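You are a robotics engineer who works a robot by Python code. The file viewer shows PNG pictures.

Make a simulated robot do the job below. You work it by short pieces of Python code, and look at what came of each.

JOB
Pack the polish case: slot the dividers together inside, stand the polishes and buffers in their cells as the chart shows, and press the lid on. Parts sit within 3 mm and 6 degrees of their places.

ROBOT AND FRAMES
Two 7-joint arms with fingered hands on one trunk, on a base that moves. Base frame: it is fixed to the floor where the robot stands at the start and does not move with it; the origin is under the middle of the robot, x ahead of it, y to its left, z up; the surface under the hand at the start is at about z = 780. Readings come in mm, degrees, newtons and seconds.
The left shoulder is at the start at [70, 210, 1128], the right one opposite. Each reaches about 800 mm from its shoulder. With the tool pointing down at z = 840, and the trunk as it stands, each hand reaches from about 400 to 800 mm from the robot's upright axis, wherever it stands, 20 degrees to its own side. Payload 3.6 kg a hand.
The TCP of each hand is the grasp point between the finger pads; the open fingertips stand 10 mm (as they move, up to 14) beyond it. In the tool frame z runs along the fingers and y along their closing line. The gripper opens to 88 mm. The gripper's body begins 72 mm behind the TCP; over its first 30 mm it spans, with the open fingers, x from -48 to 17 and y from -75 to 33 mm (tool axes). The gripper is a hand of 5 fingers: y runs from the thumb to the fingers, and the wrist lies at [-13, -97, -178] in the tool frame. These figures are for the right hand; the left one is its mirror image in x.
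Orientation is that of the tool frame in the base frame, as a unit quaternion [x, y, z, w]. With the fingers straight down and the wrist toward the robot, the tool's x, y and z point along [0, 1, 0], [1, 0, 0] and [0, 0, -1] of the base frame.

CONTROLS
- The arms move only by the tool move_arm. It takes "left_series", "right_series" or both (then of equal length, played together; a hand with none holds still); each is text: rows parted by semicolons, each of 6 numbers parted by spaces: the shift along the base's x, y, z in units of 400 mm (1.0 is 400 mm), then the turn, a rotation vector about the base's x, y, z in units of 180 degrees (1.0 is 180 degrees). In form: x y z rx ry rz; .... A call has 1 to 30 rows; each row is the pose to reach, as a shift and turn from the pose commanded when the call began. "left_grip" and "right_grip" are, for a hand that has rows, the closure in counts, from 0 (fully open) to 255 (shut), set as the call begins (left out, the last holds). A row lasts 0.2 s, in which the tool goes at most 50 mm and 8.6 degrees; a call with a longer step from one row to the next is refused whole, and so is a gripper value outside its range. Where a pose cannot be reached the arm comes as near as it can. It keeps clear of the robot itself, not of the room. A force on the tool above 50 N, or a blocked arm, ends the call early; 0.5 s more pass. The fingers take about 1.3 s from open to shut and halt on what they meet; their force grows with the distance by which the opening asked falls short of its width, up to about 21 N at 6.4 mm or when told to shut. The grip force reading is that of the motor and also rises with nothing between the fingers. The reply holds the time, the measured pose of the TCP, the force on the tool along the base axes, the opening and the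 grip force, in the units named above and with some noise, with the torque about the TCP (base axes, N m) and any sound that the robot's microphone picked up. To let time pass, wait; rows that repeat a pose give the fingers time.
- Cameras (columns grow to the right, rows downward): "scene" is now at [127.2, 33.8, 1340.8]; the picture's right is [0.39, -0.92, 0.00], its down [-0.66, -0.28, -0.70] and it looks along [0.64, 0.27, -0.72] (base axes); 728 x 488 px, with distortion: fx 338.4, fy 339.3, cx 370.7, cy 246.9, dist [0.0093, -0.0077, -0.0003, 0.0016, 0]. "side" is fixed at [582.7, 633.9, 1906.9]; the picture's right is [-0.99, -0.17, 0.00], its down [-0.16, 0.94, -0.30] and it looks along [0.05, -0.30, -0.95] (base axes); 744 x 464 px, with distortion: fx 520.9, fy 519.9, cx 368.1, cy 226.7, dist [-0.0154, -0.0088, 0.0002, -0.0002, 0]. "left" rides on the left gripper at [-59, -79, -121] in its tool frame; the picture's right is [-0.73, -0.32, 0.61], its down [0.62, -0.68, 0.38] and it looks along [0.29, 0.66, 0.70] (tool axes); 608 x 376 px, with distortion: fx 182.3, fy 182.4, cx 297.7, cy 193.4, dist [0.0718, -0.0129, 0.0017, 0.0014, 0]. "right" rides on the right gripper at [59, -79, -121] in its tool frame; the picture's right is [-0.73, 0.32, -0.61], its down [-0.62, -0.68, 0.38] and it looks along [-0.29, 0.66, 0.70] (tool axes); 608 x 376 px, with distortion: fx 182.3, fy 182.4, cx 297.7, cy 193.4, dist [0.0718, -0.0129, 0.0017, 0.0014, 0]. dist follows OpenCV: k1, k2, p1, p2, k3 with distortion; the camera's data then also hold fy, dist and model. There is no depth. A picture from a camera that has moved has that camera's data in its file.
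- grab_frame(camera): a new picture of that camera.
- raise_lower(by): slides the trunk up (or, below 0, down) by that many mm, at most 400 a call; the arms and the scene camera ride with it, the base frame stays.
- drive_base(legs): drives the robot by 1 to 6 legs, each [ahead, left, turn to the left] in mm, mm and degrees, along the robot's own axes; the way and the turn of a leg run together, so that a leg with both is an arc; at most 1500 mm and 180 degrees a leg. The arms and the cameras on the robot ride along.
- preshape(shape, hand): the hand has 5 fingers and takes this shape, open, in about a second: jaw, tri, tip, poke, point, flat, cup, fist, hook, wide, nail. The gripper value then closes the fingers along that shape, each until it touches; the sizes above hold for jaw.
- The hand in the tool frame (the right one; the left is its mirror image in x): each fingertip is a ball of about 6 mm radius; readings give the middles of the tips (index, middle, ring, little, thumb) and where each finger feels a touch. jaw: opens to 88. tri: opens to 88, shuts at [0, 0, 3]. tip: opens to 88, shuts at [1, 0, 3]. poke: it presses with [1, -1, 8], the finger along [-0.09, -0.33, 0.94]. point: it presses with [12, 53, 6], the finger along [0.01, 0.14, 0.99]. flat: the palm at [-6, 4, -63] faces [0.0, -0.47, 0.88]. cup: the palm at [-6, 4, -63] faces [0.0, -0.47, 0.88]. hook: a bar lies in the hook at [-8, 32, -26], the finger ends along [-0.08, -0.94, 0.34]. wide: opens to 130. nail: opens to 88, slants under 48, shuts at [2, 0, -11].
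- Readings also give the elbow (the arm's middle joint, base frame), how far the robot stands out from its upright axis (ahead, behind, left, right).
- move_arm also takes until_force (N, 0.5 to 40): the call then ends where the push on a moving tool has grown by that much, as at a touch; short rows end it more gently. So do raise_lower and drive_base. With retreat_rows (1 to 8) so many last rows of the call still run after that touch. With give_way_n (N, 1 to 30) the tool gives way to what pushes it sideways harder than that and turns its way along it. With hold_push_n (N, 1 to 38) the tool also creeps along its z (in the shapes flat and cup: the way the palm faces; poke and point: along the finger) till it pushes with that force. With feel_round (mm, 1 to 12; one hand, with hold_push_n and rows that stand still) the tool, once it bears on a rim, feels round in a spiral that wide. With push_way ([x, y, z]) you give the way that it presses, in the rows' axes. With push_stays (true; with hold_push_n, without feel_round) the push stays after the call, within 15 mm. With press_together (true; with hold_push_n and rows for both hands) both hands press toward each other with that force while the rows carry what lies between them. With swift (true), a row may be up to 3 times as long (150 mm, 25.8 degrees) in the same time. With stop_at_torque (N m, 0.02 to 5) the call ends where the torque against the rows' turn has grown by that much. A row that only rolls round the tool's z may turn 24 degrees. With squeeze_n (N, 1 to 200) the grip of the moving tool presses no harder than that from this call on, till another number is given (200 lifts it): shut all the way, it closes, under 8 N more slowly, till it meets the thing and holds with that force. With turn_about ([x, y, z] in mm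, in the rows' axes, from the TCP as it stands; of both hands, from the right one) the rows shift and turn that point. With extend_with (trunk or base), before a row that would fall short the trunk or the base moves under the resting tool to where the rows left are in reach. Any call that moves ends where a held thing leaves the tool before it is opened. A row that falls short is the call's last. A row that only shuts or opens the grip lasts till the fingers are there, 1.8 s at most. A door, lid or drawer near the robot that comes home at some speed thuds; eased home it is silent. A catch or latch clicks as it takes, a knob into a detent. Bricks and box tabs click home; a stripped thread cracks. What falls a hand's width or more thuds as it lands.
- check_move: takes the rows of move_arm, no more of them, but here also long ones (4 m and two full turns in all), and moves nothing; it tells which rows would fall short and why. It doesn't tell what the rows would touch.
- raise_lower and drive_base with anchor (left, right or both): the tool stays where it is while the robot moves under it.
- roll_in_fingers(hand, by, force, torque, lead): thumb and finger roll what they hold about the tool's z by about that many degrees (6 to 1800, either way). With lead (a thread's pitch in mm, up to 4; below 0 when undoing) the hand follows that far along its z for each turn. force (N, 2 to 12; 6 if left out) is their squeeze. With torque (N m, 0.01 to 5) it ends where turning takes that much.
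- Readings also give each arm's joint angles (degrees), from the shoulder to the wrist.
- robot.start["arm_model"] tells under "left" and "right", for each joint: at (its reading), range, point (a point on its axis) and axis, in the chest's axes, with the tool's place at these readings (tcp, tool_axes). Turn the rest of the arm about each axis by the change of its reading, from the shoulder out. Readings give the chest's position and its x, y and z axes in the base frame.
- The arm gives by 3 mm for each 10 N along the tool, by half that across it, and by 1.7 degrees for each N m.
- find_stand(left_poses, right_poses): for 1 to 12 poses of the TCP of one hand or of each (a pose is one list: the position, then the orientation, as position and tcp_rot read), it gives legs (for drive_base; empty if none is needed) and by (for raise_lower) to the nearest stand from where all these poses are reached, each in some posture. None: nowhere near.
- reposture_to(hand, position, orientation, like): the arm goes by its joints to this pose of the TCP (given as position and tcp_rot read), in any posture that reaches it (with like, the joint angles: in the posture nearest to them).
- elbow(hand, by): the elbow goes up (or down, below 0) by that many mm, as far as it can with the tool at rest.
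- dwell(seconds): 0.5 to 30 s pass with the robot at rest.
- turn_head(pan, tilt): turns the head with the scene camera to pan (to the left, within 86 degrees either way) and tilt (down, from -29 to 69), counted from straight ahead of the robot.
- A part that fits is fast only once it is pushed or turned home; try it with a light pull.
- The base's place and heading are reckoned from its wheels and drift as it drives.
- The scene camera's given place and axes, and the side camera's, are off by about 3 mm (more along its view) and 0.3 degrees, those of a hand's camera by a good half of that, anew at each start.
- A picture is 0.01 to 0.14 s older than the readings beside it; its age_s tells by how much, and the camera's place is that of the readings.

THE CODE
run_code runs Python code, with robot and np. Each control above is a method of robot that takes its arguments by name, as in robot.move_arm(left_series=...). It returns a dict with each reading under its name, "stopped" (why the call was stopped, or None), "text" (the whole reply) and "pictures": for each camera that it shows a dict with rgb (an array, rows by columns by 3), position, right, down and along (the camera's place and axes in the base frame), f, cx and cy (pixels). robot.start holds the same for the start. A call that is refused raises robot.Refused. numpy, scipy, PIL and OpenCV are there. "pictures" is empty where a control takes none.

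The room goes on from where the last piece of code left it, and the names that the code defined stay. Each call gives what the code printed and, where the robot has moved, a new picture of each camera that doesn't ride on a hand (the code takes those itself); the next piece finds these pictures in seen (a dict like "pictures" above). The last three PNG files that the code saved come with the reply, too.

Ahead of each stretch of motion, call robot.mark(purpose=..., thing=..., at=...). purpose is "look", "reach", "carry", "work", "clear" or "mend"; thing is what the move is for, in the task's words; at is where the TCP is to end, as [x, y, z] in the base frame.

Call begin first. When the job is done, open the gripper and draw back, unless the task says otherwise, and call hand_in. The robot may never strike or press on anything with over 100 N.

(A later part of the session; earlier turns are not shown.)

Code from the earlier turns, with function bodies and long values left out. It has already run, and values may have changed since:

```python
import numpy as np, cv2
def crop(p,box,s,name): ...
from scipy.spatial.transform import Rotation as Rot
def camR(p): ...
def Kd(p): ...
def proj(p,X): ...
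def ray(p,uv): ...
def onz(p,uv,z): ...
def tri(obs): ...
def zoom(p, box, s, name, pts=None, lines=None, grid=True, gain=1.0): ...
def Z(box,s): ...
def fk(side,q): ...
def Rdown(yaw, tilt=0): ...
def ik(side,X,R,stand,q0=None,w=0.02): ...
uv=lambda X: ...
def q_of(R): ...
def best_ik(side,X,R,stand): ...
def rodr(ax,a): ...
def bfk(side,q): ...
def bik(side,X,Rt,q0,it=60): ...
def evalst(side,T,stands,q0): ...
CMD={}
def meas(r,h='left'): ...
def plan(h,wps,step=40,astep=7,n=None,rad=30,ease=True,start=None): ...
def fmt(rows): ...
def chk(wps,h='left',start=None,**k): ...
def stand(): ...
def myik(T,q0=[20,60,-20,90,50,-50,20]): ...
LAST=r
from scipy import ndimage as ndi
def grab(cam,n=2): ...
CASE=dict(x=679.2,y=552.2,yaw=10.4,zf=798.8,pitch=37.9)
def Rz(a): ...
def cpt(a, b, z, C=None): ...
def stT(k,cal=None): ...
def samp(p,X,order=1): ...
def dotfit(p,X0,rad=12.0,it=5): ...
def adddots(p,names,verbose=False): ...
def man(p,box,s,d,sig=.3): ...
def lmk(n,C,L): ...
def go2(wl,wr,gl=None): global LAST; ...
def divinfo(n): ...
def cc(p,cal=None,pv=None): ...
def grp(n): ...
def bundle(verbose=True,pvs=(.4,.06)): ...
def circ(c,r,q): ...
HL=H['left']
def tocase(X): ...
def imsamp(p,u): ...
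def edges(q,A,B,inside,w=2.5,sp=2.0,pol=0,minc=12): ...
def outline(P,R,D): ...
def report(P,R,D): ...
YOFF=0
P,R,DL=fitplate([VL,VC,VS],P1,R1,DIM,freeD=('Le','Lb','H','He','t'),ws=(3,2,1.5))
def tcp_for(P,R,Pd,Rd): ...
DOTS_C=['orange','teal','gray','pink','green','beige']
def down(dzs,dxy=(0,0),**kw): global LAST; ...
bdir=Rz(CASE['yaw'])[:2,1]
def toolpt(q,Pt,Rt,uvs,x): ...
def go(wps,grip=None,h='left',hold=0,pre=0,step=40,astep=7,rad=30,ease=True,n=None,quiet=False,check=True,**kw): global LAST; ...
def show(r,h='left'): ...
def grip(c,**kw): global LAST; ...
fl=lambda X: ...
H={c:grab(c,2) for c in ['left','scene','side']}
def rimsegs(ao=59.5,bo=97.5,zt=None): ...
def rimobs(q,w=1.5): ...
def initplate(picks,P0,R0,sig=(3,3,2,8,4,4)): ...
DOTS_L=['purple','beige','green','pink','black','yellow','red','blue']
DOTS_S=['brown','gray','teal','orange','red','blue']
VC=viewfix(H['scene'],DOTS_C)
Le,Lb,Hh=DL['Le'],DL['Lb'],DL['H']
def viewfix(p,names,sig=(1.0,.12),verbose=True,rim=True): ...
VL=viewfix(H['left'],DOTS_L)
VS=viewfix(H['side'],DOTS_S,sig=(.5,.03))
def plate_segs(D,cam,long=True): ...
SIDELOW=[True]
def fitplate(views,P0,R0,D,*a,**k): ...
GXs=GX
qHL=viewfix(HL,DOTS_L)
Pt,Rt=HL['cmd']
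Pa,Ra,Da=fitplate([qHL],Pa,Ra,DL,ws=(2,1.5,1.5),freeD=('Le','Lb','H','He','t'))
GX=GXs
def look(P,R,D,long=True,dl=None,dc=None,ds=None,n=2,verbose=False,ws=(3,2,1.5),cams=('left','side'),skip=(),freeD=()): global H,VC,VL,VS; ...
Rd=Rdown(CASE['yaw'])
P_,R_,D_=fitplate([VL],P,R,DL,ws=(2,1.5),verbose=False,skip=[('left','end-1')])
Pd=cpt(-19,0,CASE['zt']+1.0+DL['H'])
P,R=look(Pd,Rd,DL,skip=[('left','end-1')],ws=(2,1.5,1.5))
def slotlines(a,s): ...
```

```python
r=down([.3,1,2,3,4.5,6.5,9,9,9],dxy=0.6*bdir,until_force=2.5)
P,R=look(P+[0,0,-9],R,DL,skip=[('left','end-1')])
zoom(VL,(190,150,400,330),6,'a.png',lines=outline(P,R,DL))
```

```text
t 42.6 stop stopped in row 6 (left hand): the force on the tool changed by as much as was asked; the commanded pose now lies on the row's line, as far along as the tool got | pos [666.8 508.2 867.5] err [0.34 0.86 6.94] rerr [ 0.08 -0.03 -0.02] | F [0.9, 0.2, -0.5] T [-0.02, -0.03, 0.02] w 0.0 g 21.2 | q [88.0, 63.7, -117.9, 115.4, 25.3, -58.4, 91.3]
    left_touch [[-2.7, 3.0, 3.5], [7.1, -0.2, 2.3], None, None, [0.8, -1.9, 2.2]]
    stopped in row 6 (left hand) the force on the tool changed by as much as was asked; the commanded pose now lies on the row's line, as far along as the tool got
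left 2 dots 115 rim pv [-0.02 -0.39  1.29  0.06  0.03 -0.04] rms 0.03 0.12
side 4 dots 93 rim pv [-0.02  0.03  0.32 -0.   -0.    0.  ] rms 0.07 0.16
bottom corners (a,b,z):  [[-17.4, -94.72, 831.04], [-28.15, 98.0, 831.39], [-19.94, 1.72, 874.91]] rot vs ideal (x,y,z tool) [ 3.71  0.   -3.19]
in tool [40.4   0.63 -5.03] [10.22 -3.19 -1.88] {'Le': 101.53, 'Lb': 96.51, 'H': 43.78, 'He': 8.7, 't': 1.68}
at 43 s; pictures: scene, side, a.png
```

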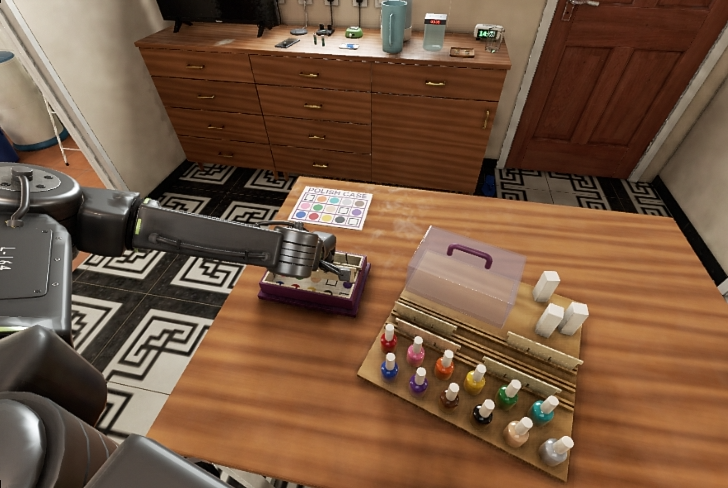

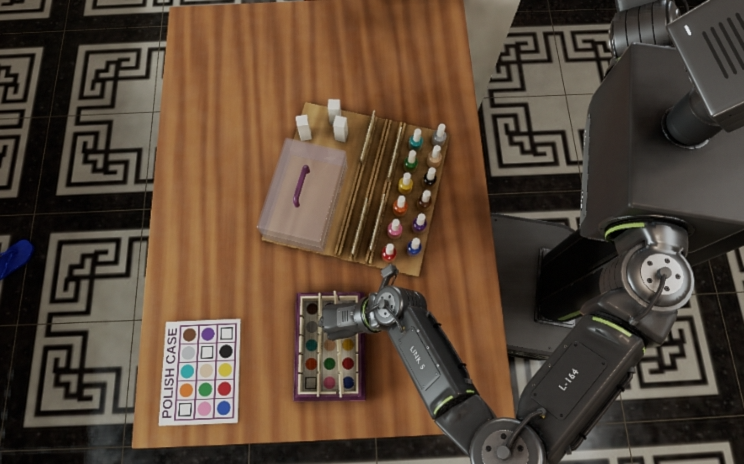

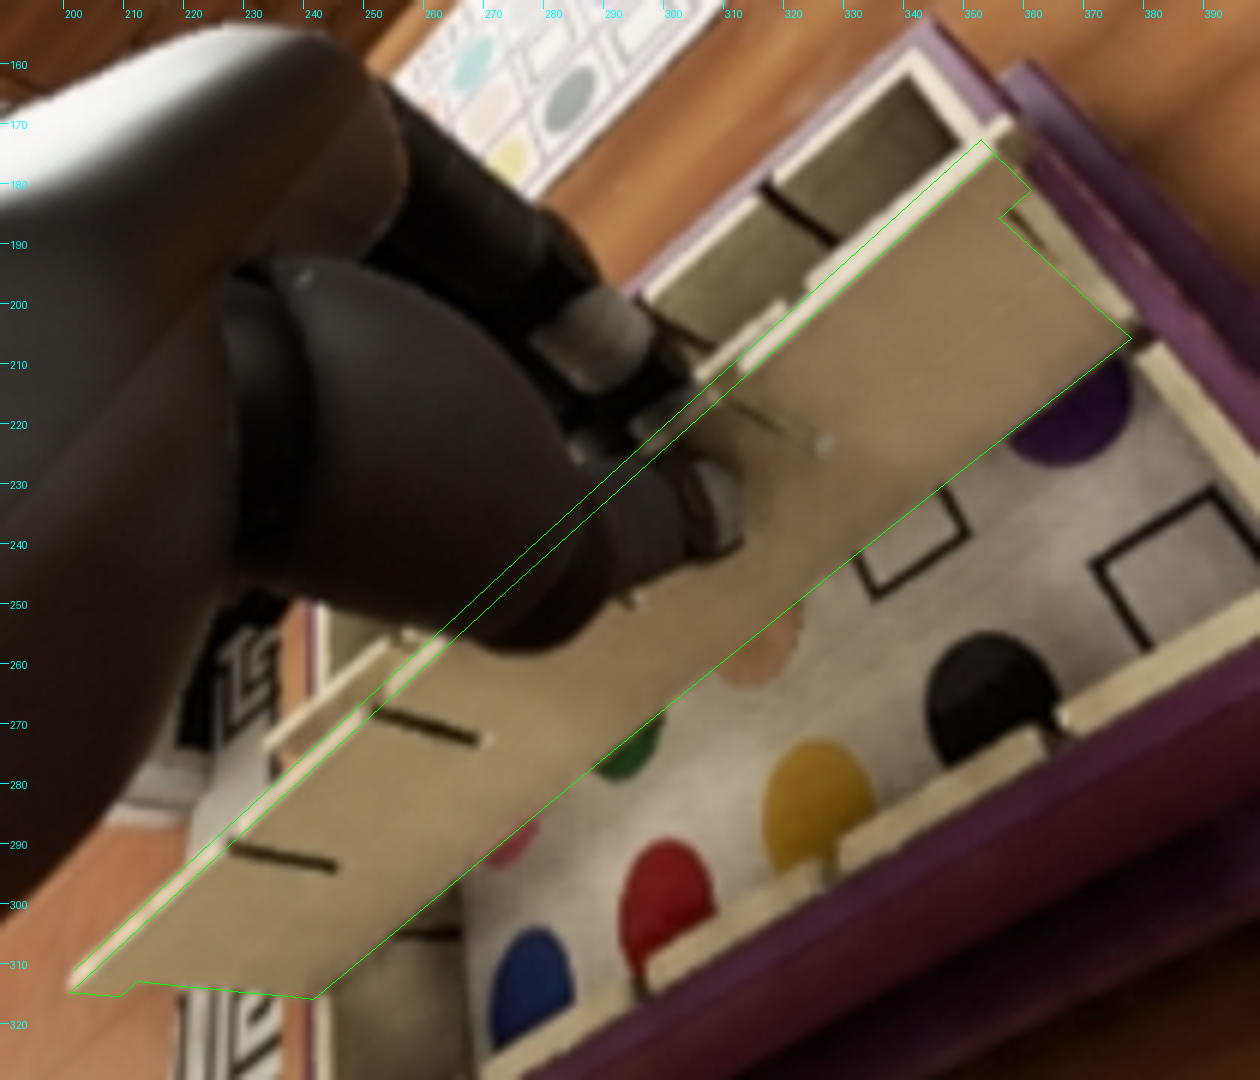

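```python
CMD['left']=(np.array([666.46,507.34,867.7]),CMD['left'][1])
def vtcp(V):
    # TCP from the case-referenced hand camera
    R0=camR(cc(HL)); Pt,Rt=HL['cmd']; Rct=Rt.T@camR(qHL).T; pct=Rt.T@(qHL['position']-Pt)
    Rn=camR(V).T@Rct.T; return V['position']-Rn@pct,Rn
p,Rr=vtcp(VL); print(p,p-CMD['left'][0],np.degrees(Rot.from_matrix(Rr@CMD['left'][1].T).as_rotvec()))
print(LAST['left_fingertips'])
zoom(VL,(355,180,405,230),14,'a.png',lines=slotlines(-19,-1)); zoom(VL,(220,285,270,335),14,'b.png',lines=slotlines(-19,1)); zoom(VS,(305,280,365,402),9,'c.png')
```

```text
[667.99 507.52 867.41] [ 1.53  0.18 -0.29] [ 0.34  0.03 -0.11]
[[-1.1, 5.1, 2.9], [8.2, 3.1, 2.4], [21.0, -4.5, -54.2], [30.8, -5.0, -59.6], [-1.0, -5.1, 1.3]]
at 43 s; pictures: a.png, b.png, c.png
```

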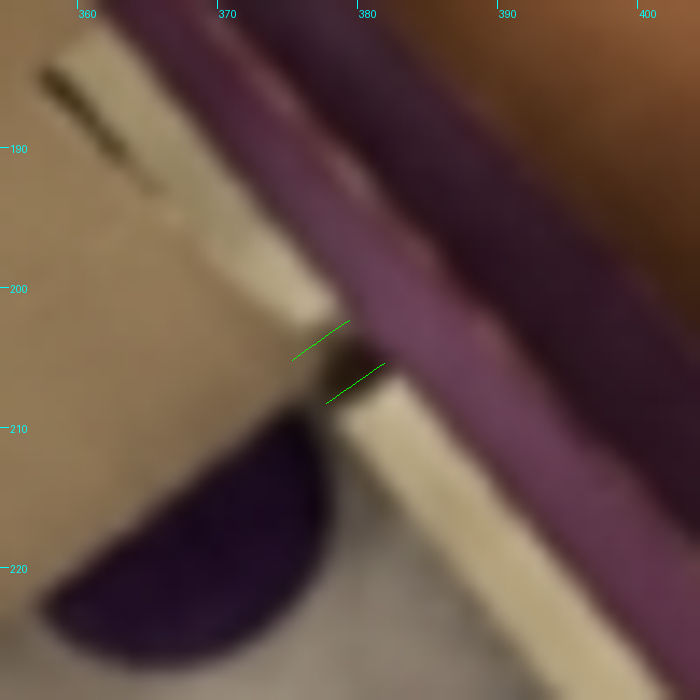

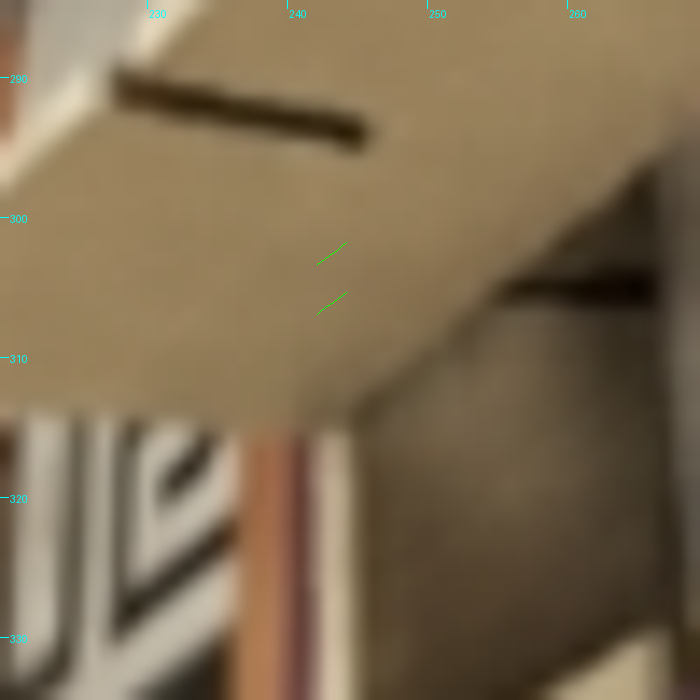

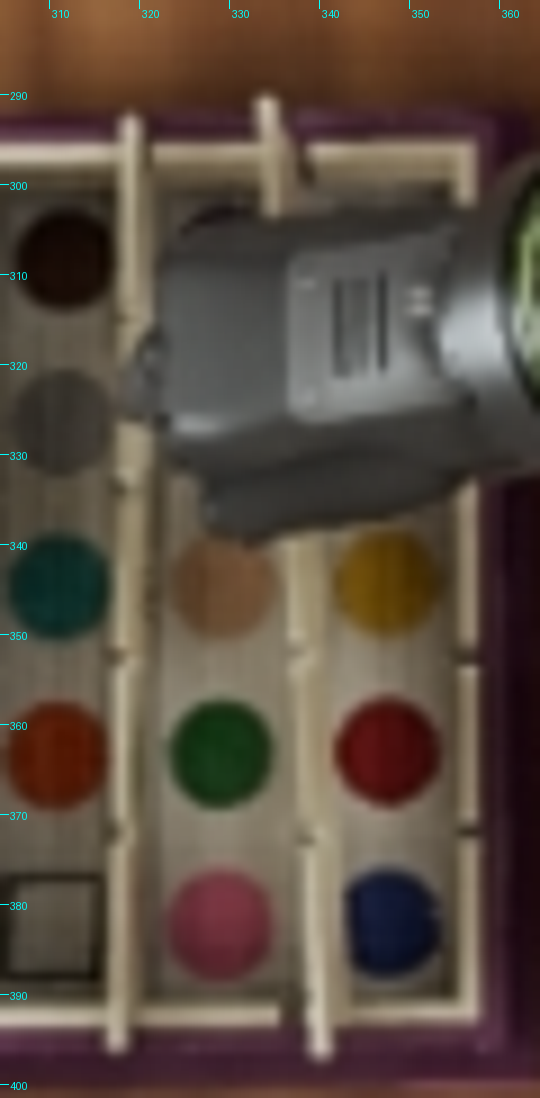

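```python
robot.mark(purpose='mend',thing='second long divider',at=fl(cpt(-19,GX,872)))
Pd=cpt(-19,0,CASE['zt']+4+DL['H'])
tg=tcp_for(P,R,Pd,Rd); p0,R0=CMD['left']
r=go([(p0+[0,0,3.5],R0,1),tg],step=3,astep=2.5,hold=2); print(r['left_fingertips'])
P,R=look(Pd,Rd,DL,skip=[('left','end-1')],ws=(4,3,2,1.5),verbose=True)
def inhand(P,R):
    p,Rr=vtcp(VL); print('vision tcp-cmd',p-CMD['left'][0],np.degrees(Rot.from_matrix(Rr@CMD['left'][1].T).as_rotvec()),'| plate in hand',Rr.T@(P-p),np.degrees(Rot.from_matrix(Rr.T@R).as_rotvec()))
inhand(P,R)
zoom(VL,(190,150,400,330),6,'a.png',lines=outline(P,R,DL))
```

```text
t 44.3 stop None | pos [666.2 505.5 870.4] err [ 0.29 -0.02 -1.44] rerr [-0.04 -0.14  0.14] | F [-0.19, 0.29, -0.08] T [-0.03, 0.0, -0.01] w 0.0 g 20.7 | q [86.7, 65.4, -117.7, 117.3, 18.9, -57.0, 92.6]
    left_touch [[-9.1, 1.0, 3.2], [8.5, 1.2, 3.4], None, None, [-0.9, -2.6, 2.9]]
[[-9.0, 4.2, 3.0], [8.3, 4.1, 2.9], [21.0, -4.5, -54.2], [30.8, -5.0, -59.6], [-0.7, -6.7, 1.1]]
left 4 dots 113 rim pv [ 0.9  -1.7   0.66 -0.01  0.01 -0.03] rms 0.08 0.1
side 5 dots 94 rim pv [-0.05  0.05  0.42  0.   -0.    0.01] rms 0.09 0.15
   left topfar 24 med -0.01 mad 0.10
   left topnear 25 med 0.01 mad 0.00
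   left topfar 1 med -1.41 mad 0.00
   left topnear 11 med -0.08 mad 0.00
   left topfar 12 med -0.12 mad 0.05
   left topnear 12 med -0.08 mad 0.00
   left bot 60 med 0.00 mad 0.20
   left end1 10 med -0.05 mad 0.05
   left ear 2 med -0.36 mad 0.05
   left earb 2 med -0.24 mad 0.05
   left slot-57 4 med -0.04 mad 0.10
   left slot-57 1 med -0.01 mad 0.00
   left slot19 5 med -0.28 mad 0.01
   left slot19 5 med -0.11 mad 0.00
   left slot57 5 med 0.01 mad 0.00
   left slot57 5 med -0.01 mad 0.10
   side topfar 7 med 0.18 mad 0.00
   side topfar 3 med -0.01 mad 0.00
   side topfar 9 med -0.31 mad 0.00
   side topfar 13 med -0.21 mad 0.20
   side tip-1 2 med -0.30 mad 0.00
   side tip1 2 med -0.00 mad 0.00
bottom corners (a,b,z):  [[-19.31, -102.88, 838.83], [-10.26, 89.37, 824.32], [-17.97, -3.32, 875.11]] rot vs ideal (x,y,z tool) [-4.28 -4.41  2.53]
in tool [37.77  1.65 -2.35] [ 5.88 -7.61  0.31] {'Le': 101.53, 'Lb': 96.51, 'H': 43.78, 'He': 8.7, 't': 1.68}
vision tcp-cmd [ 1.82 -0.61 -0.26] [ 0.05 -0.07  0.17] | plate in hand [38.53  0.03 -1.33] [ 5.82 -7.72  0.32]
at 44 s; pictures: scene, side, a.png
```

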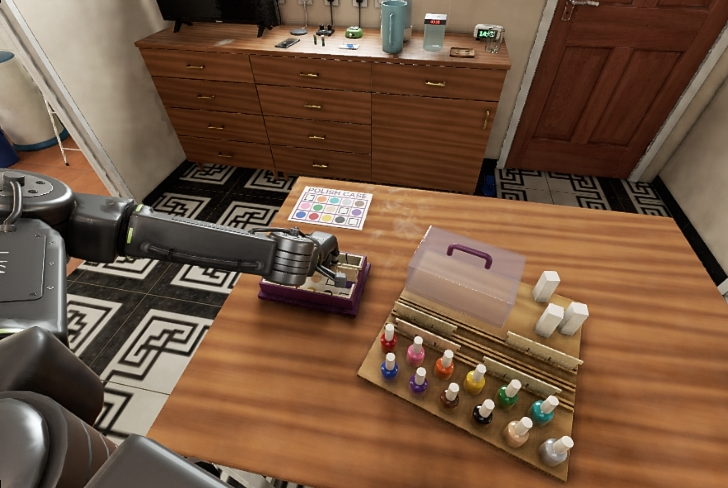

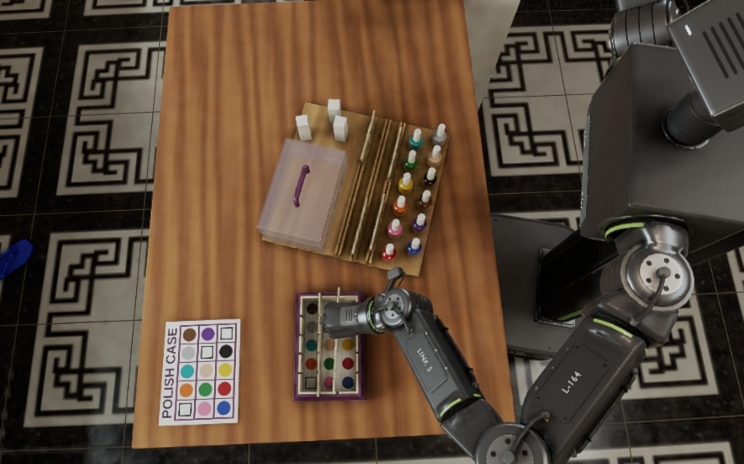

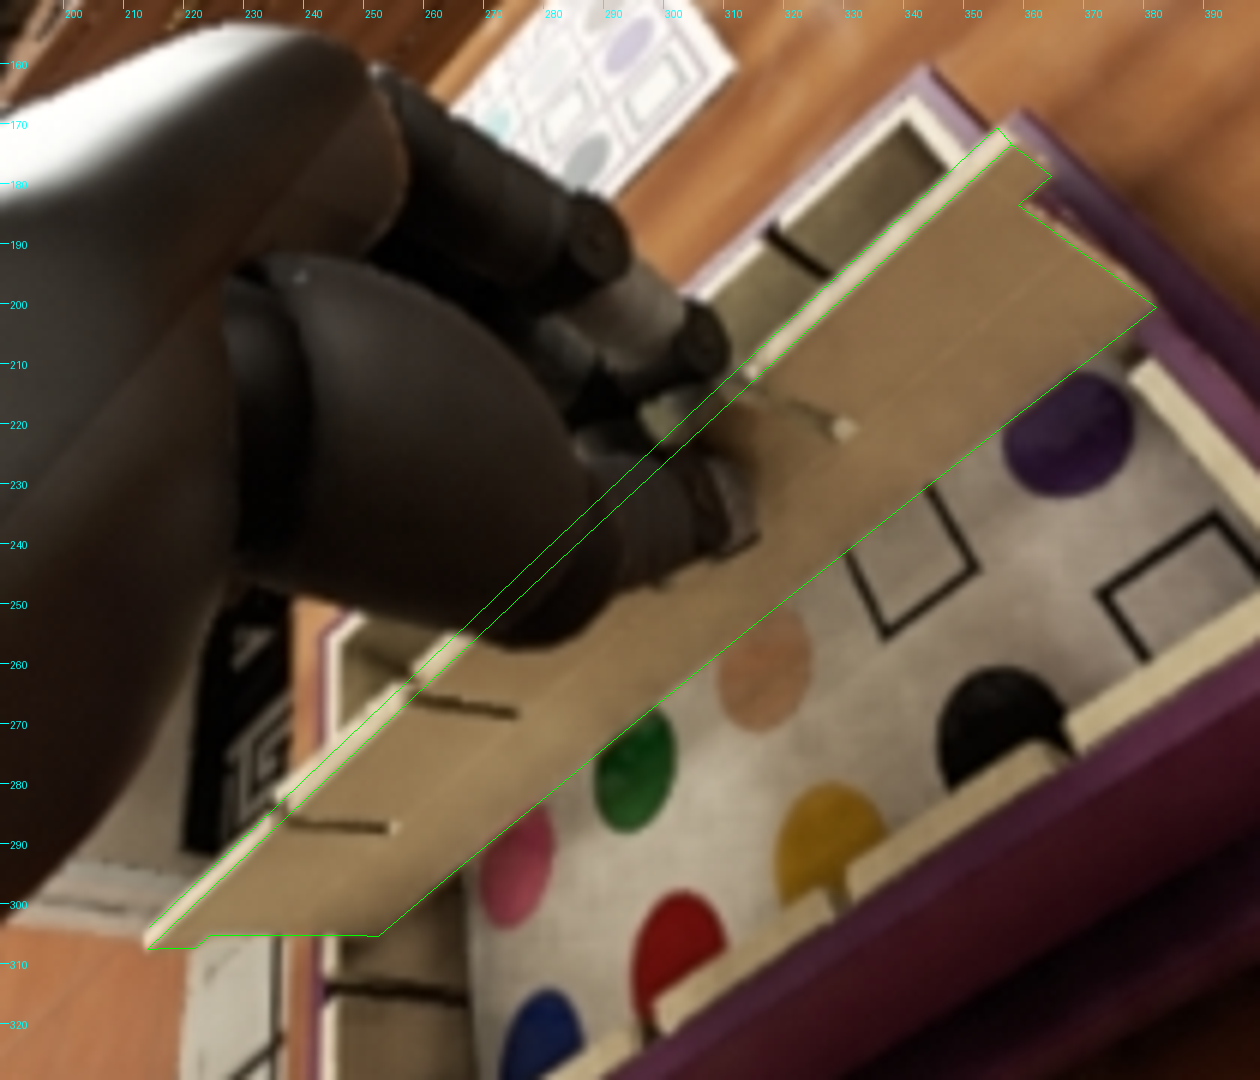

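```python
def plate_target(a,bcorner,zcorner,pitch,D,side=1):
    # pose with the chosen bottom corner (side +1: +x end) at (a,b,z); pitch about the plate normal
    Rd=Rdown(CASE['yaw']+YOFF)@Rot.from_euler('y',pitch,degrees=True).as_matrix()
    return cpt(a,bcorner,zcorner)-Rd@np.array([side*D['Lb'],0,D['H']]),Rd
Pd,Rd=plate_target(-19,91.5,CASE['zt']-7,-3.6,DL); report(Pd,Rd,DL)
r=go([tcp_for(P,R,Pd,Rd)],step=3,astep=2.5,hold=2); print(r['left_fingertips'])
P,R=look(Pd,Rd,DL,skip=[('left','end-1')],ws=(4,3,2,1.5)); inhand(P,R)
zoom(VL,(190,150,400,330),6,'a.png',lines=outline(P,R,DL)); zoom(VL,(225,285,275,335),14,'b.png')
```

```text
bottom corners (a,b,z):  [[-19.0, -101.13, 836.42], [-19.0, 91.5, 824.3], [-19.0, -2.07, 874.06]] rot vs ideal (x,y,z tool) [-0.  -3.6 -0. ]
in tool [38.94  0.4  -1.44] [10.25 -6.65 -2.03] {'Le': 101.53, 'Lb': 96.51, 'H': 43.78, 'He': 8.7, 't': 1.68}
t 45.7 stop None | pos [667.3 506.4 870.4] err [ 1.34 -0.38  0.01] rerr [-0.03  0.16 -0.11] | F [-0.3, 0.15, -0.53] T [0.01, -0.01, -0.01] w 0.0 g 21.0 | q [88.4, 63.6, -117.4, 115.3, 27.4, -58.5, 88.8]
    left_touch [[-8.7, -0.8, 1.9], [7.3, 2.1, 3.4], None, None, [-0.6, -3.6, 2.3]]
[[-9.8, 2.9, 2.7], [6.8, 4.5, 3.7], [21.0, -4.5, -54.2], [30.8, -5.0, -59.6], [-0.2, -5.2, 2.1]]
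left 3 dots 118 rim pv [ 1.14 -0.25  0.27 -0.    0.04 -0.07] rms 0.07 0.13
side 6 dots 92 rim pv [-0.06  0.04  0.42  0.    0.    0.  ] rms 0.08 0.19
bottom corners (a,b,z):  [[-23.17, -98.65, 840.27], [-20.62, 94.13, 831.0], [-18.91, -0.2, 879.26]] rot vs ideal (x,y,z tool) [ 3.89 -2.73  0.85]
in tool [40.49  0.83 -5.98] [ 9.44 -6.81  1.08] {'Le': 101.53, 'Lb': 96.51, 'H': 43.78, 'He': 8.7, 't': 1.68}
vision tcp-cmd [ 1.8  -0.45 -0.32] [ 0.22  0.18 -0.11] | plate in hand [40.69  0.4  -6.16] [ 9.47 -7.06  1.07]
at 46 s; pictures: scene, side, a.png, b.png
```

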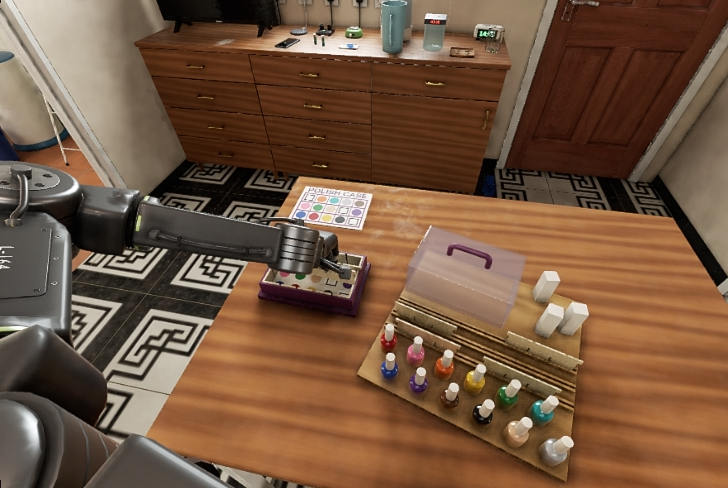

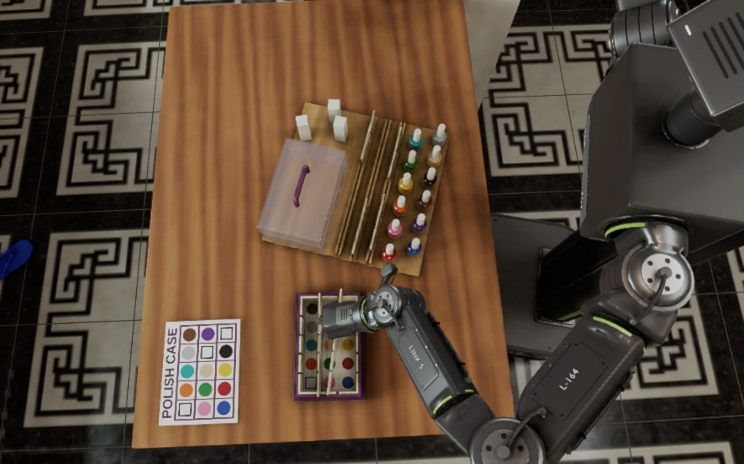

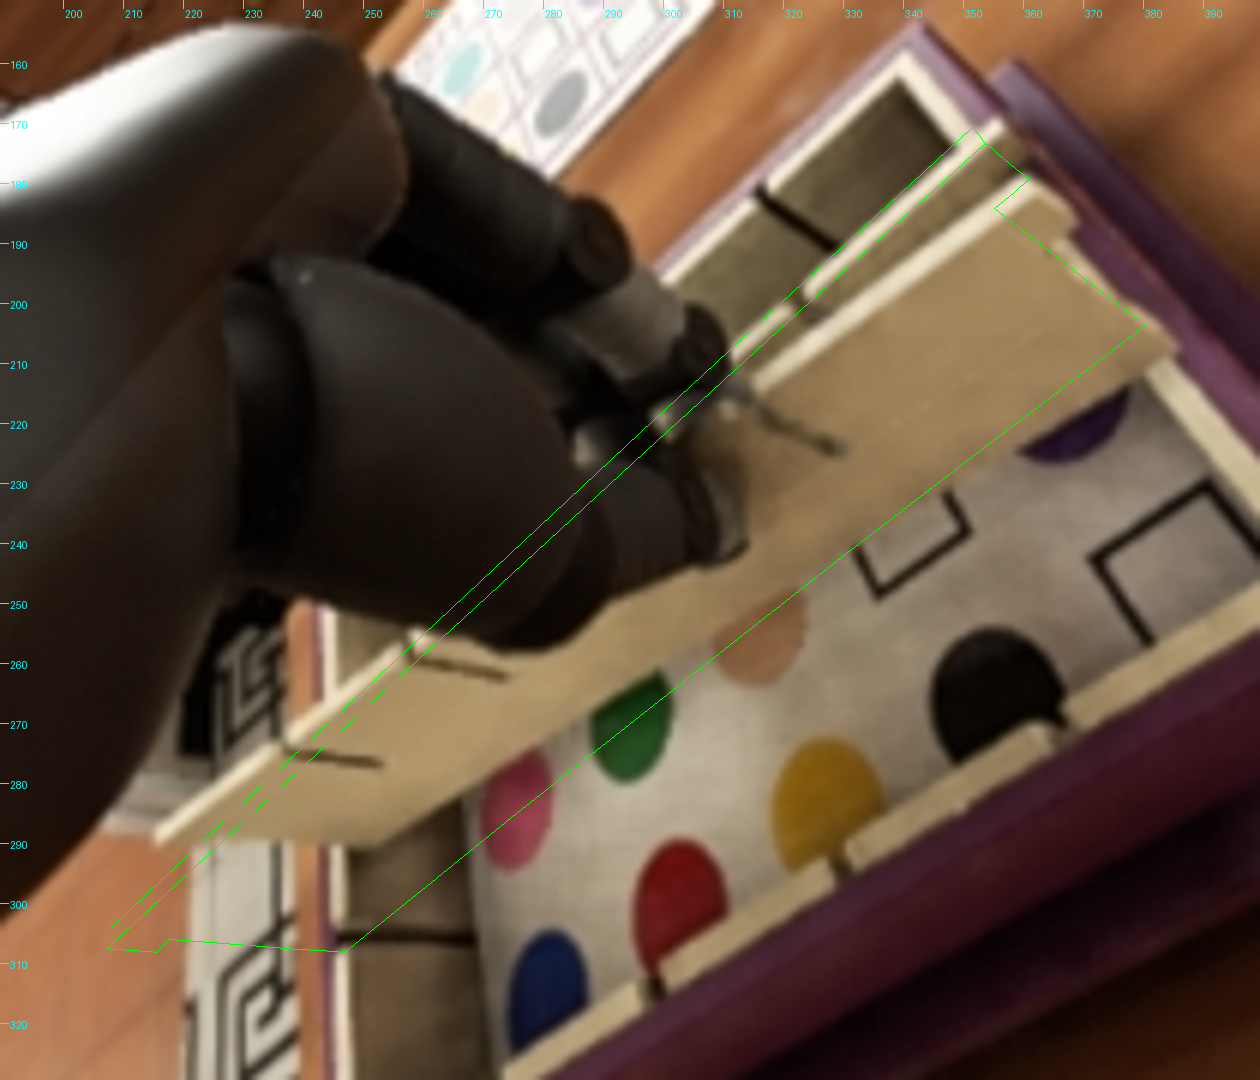

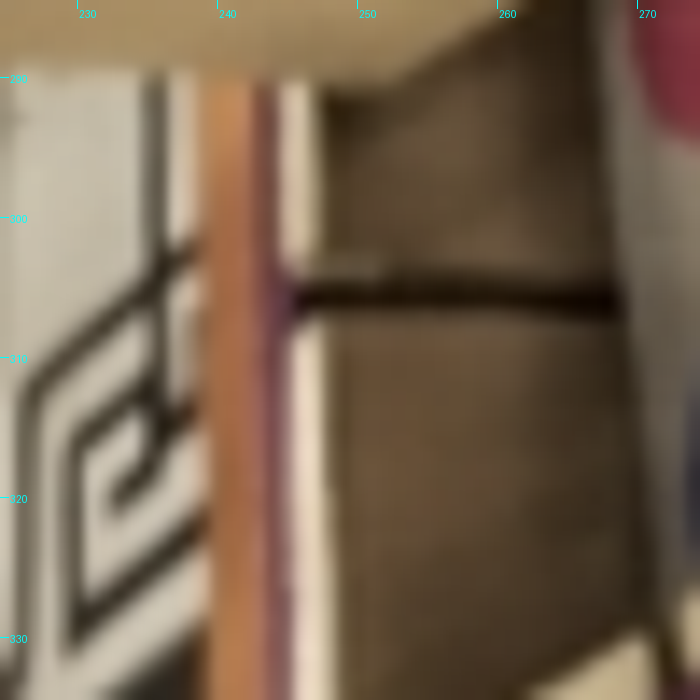

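```python
z6=Z((190,150),6)
P,R=initplate([(VL,(-Lb,-1.5,Hh),z6(1178,349)),(VL,(Lb,-1.5,Hh),z6(385,850)),(VL,(Le,-1.5,0),z6(160,844)),(VL,(-Le,-1.5,0),z6(1040,189))],Pd,Rd,sig=(3,5,3,8,8,8))
P,R,_=fitplate([VL,VS],P,R,DL,ws=(2.5,2,1.5),verbose=False,skip=[('left','end-1')]); report(P,R,DL); inhand(P,R)
r=robot.move_arm(left_series='0 0 0 0 0 0; 0 0 0 0 0 0; 0 0 0 0 0 0',squeeze_n=10); LAST=r; show(r); print(r['left_fingertips'])
g1=grab('left',1)
r=robot.dwell(seconds=0.5); LAST=r; print(r['left_fingertips'],r['left_touch'])
g2=grab('left',1)
zoom(cc(g1),(190,150,400,330),5,'a.png',lines=outline(P,R,DL)); zoom(cc(g2),(190,150,400,330),5,'b.png',lines=outline(P,R,DL))
```

```text
init [0.34 5.59 1.21 0.79 0.29 6.93] res [ 0.48 -0.23 -1.03 -0.11  0.67  0.25 -0.26  0.12]
bottom corners (a,b,z):  [[-27.32, -99.9, 836.99], [-2.23, 91.1, 825.1], [-14.4, -1.73, 874.75]] rot vs ideal (x,y,z tool) [ 0.25 -3.53  7.48]
in tool [38.61  4.87 -1.16] [ 5.56 -7.93  7.53] {'Le': 101.53, 'Lb': 96.51, 'H': 43.78, 'He': 8.7, 't': 1.68}
vision tcp-cmd [ 1.8  -0.45 -0.32] [ 0.22  0.18 -0.11] | plate in hand [38.79  4.45 -1.35] [ 5.57 -8.19  7.52]
t 46.7 stop None | pos [667.1 506.  870.6] err [ 1.14 -0.78  0.21] rerr [-0.03  0.16 -0.11] | F [0.17, -0.84, -0.25] T [-0.02, 0.0, 0.01] w 0.0 g 10.2 | q [88.4, 63.7, -117.4, 115.4, 27.4, -58.5, 88.8]
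    left_touch [[-6.9, 0.6, 2.8], [8.4, 0.8, 3.7], None, None, [0.4, -3.2, 3.3]]
[[-6.6, 4.0, 2.9], [9.2, 4.2, 3.0], [21.0, -4.5, -54.2], [30.8, -5.0, -59.6], [1.2, -5.9, 2.4]]
[[-6.6, 4.0, 2.9], [9.2, 4.2, 3.0], [21.0, -4.5, -54.2], [30.8, -5.0, -59.6], [1.2, -5.9, 2.4]] [[-6.4, -0.2, 2.3], [9.3, 1.7, 3.5], None, None, [1.1, -2.0, 2.3]]
at 47 s; pictures: scene, side, a.png, b.png
```

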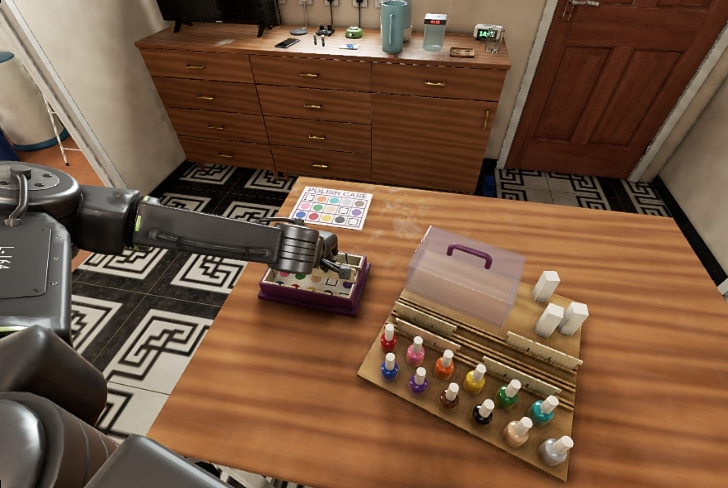

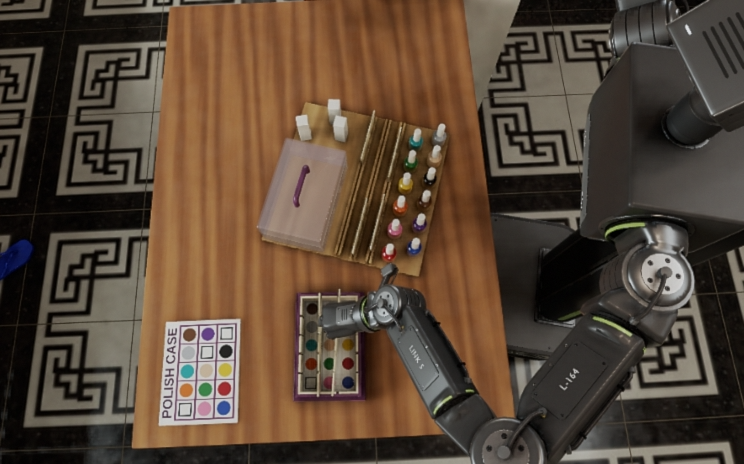

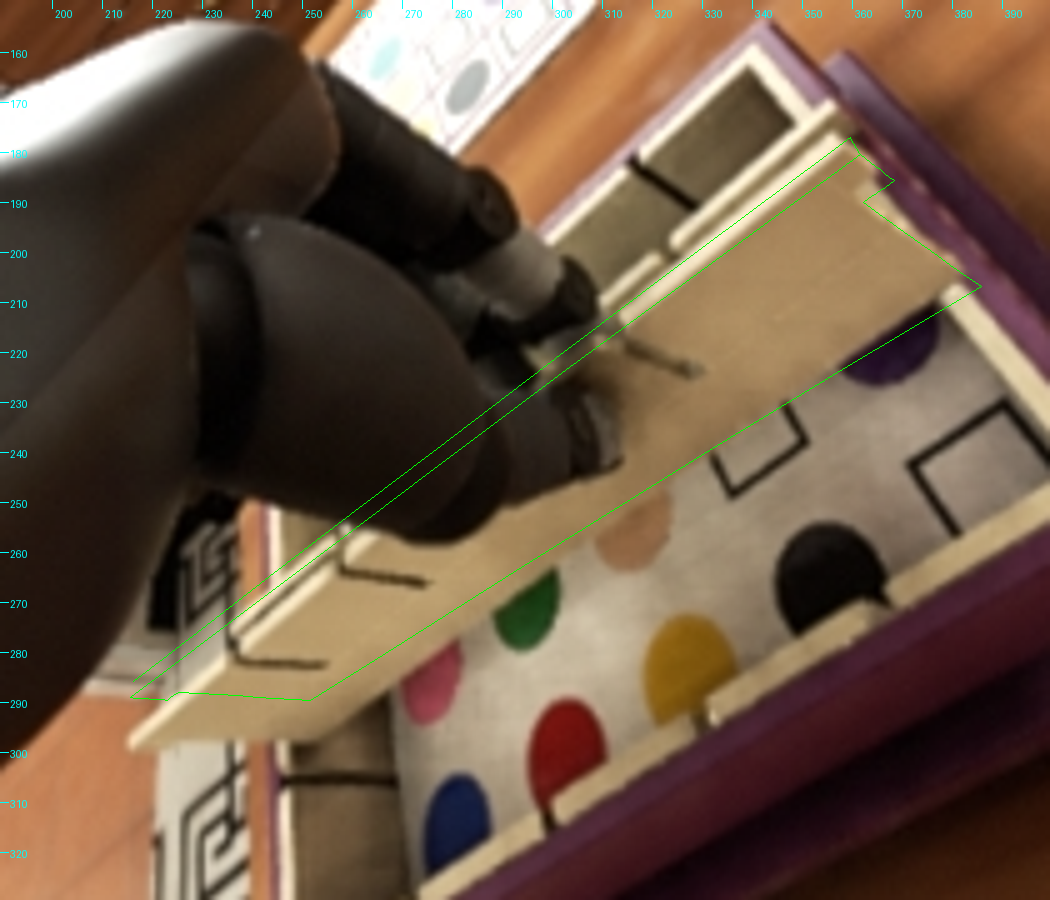

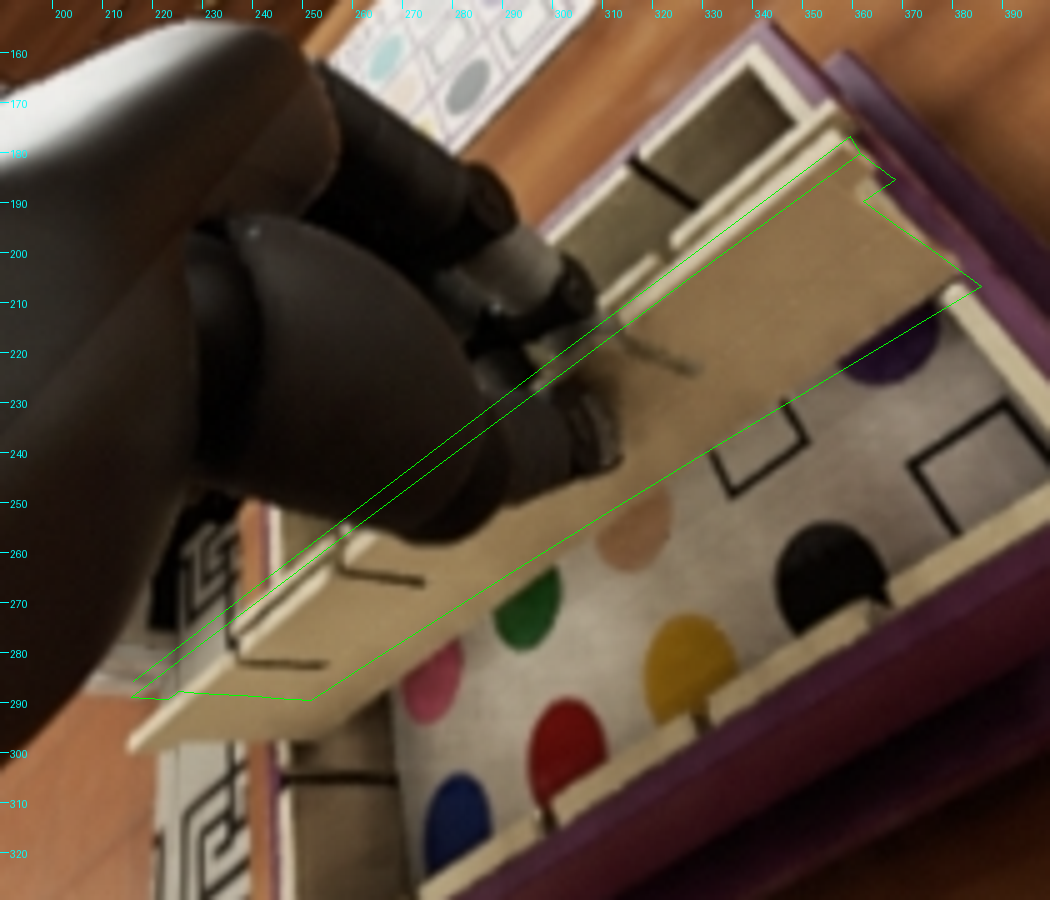

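```python
def score_pose(q,Ps,Rs,D,long):
    if 'grad' not in q:
        im=ndi.gaussian_filter(q['rgb'].astype(np.float32),(.8,.8,0)); q['grad']=(np.gradient(im,axis=1),np.gradient(im,axis=0))
    X=[];T=[]
    for nm,A,B,ins,pol in plate_segs(D,'left',long):
        n=max(2,int(np.linalg.norm(B-A)/5)); t=(np.arange(n)+.5)/n; X.append(A+(B-A)*t[:,None]); T.append(np.tile((B-A)/np.linalg.norm(B-A),(n,1)))
    X=np.vstack(X);T=np.vstack(T)
    W=Ps[:,None]+np.einsum('nij,kj->nki',Rs,X); W2=W+np.einsum('nij,kj->nki',Rs,T)
    u=proj(q,W.reshape(-1,3)); d=proj(q,W2.reshape(-1,3))-u; d/=np.linalg.norm(d,axis=1,keepdims=True)
    ui=np.clip(np.round(u).astype(int),0,[607,375]); gx=q['grad'][0][ui[:,1],ui[:,0]]; gy=q['grad'][1][ui[:,1],ui[:,0]]
    gn=np.linalg.norm(-gx*d[:,1:2]+gy*d[:,0:1],axis=1); gt=np.linalg.norm(gx*d[:,0:1]+gy*d[:,1:2],axis=1)
    return np.clip(gn-2*gt,0,14).reshape(len(Ps),-1).mean(1)
def search(q,P0,R0,D,long,spread=(2,.7,2,4,4,4),N=30000):
    rng=np.random.default_rng(0); piv=np.array([GX,0,9.]); C0=P0+R0@piv
    def poses(v):
        Rs=R0@Rot.from_rotvec(np.radians(v[:,3:])).as_matrix(); return C0+v[:,:3]@R0.T-Rs@piv,Rs
    v=rng.normal(size=(N,6))*spread
    for k,sg in enumerate((.35,.2,.1,.05,0)):
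        s=score_pose(q,*poses(v),D,long)-.04*np.sum((v/spread)**2,1); i=np.argsort(-s)[:(150,80,40,20,1)[k]]; v=v[i]
        if sg: v=np.vstack([v,np.repeat(v,80,0)+rng.normal(size=(80*len(v),6))*np.array([2,1,2,3,1.5,1.5])*sg])
    Ps,Rs=poses(v); print('search',v[0],round(s[i[0]],2)); return Ps[0],Rs[0]
def look(P,R,D,long=True,dl=None,dc=None,ds=None,n=2,verbose=False,ws=(2.5,2,1.5),cams=('left','side'),skip=(),freeD=(),spread=None):
    global H,VL,VC,VS
    H={c:grab(c,n) for c in ['left','scene','side']}
    VL=viewfix(H['left'],dl or DOTS_L); VC=viewfix(H['scene'],dc or DOTS_C,verbose='scene' in cams); VS=viewfix(H['side'],ds or DOTS_S,sig=(.5,.03))
    if spread is not None: P,R=search(VL,P,R,D,long,spread)
    P,R,D=fitplate([v for v in(VL,VC,VS) if v['cam'] in cams],P,R,D,long,ws=ws,verbose=verbose,skip=skip,freeD=freeD); report(P,R,D); inhand(P,R); return P,R
SK=[('left','end-1')]
P,R=look(P,R,DL,skip=SK,spread=(2,.7,2,4,4,4))
zoom(VL,(190,150,400,330),5,'a.png',lines=outline(P,R,DL))
```

```text
left 3 dots 121 rim pv [ 0.95 -0.17  0.53  0.02  0.04 -0.09] rms 0.08 0.15
side 6 dots 92 rim pv [-0.06  0.05  0.51  0.   -0.    0.  ] rms 0.08 0.14
search [ 0.86 -0.49 -0.99 -2.36 -0.55 -3.45] 11.16
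bottom corners (a,b,z):  [[-23.5, -99.99, 838.74], [-10.02, 91.98, 823.97], [-17.6, -0.59, 874.99]] rot vs ideal (x,y,z tool) [-1.26 -4.44  3.96]
in tool [40.03  1.95 -1.4 ] [ 4.19 -8.68  3.91] {'Le': 101.53, 'Lb': 96.51, 'H': 43.78, 'He': 8.7, 't': 1.68}
vision tcp-cmd [ 1.47 -0.59  0.06] [ 0.23  0.17 -0.15] | plate in hand [40.02  1.58 -1.4 ] [ 4.21 -8.94  3.86]
at 47 s; pictures: a.png
```

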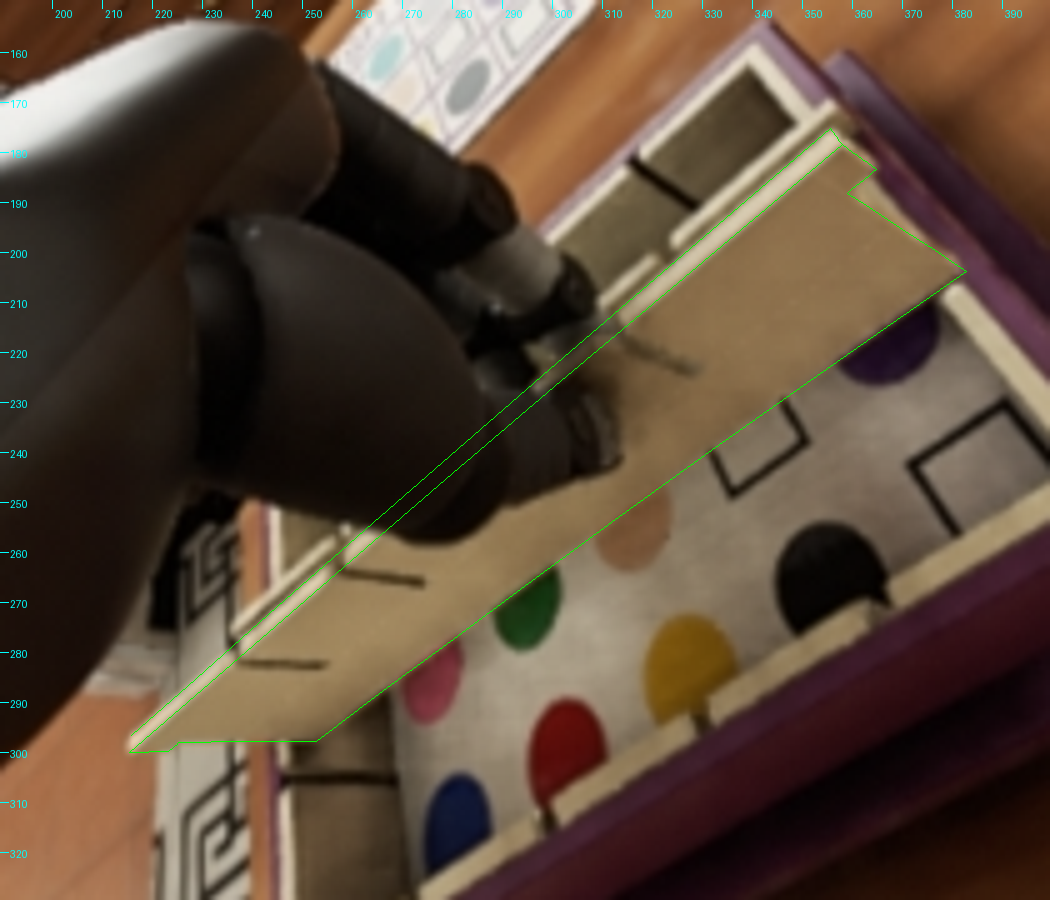

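```python
Pd,Rd=plate_target(-19,91.7,CASE['zt']-7,-3.6,DL)
r=go([tcp_for(P,R,Pd,Rd)],step=3,astep=2.5,hold=2); print(r['left_fingertips'])
P,R=look(Pd,Rd,DL,skip=SK,spread=(1,.7,1,2,2,2))
zoom(VL,(190,150,400,330),5,'a.png',lines=outline(P,R,DL)); zoom(VL,(225,280,275,330),14,'b.png')
```

```text
t 48.3 stop None | pos [667.1 507.2 868.9] err [-0.22  1.49 -0.01] rerr [-0.29  0.13  0.05] | F [0.43, 0.27, 0.05] T [-0.02, -0.01, 0.01] w 0.0 g 9.9 | q [88.1, 61.4, -116.6, 114.3, 30.1, -62.8, 90.7]
    left_touch [[-6.8, -1.0, 3.6], [6.6, 0.7, 3.3], None, None, [1.0, -2.5, 3.2]]
[[-7.8, 3.0, 3.0], [6.9, 4.8, 3.6], [21.0, -4.5, -54.2], [30.8, -5.0, -59.6], [1.2, -7.2, 1.8]]
left 3 dots 125 rim pv [0.04 0.05 0.75 0.02 0.1  0.01] rms 0.03 0.14
side 6 dots 93 rim pv [-0.06  0.05  0.52  0.   -0.    0.  ] rms 0.08 0.15
search [-0.55 -0.46 -0.11 -0.59 -0.36  2.09] 10.46
bottom corners (a,b,z):  [[-21.76, -100.14, 836.06], [-14.63, 92.29, 822.85], [-17.86, -0.94, 873.13]] rot vs ideal (x,y,z tool) [ 0.36 -3.92  2.13]
in tool [38.43  4.05 -0.8 ] [ 4.43 -8.83  6.22] {'Le': 101.53, 'Lb': 96.51, 'H': 43.78, 'He': 8.7, 't': 1.68}
vision tcp-cmd [ 0.93  0.03 -0.14] [0.14 0.25 0.09] | plate in hand [40.14  3.32 -0.53] [ 4.41 -9.27  6.25]
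at 48 s; pictures: scene, side, a.png, b.png
```

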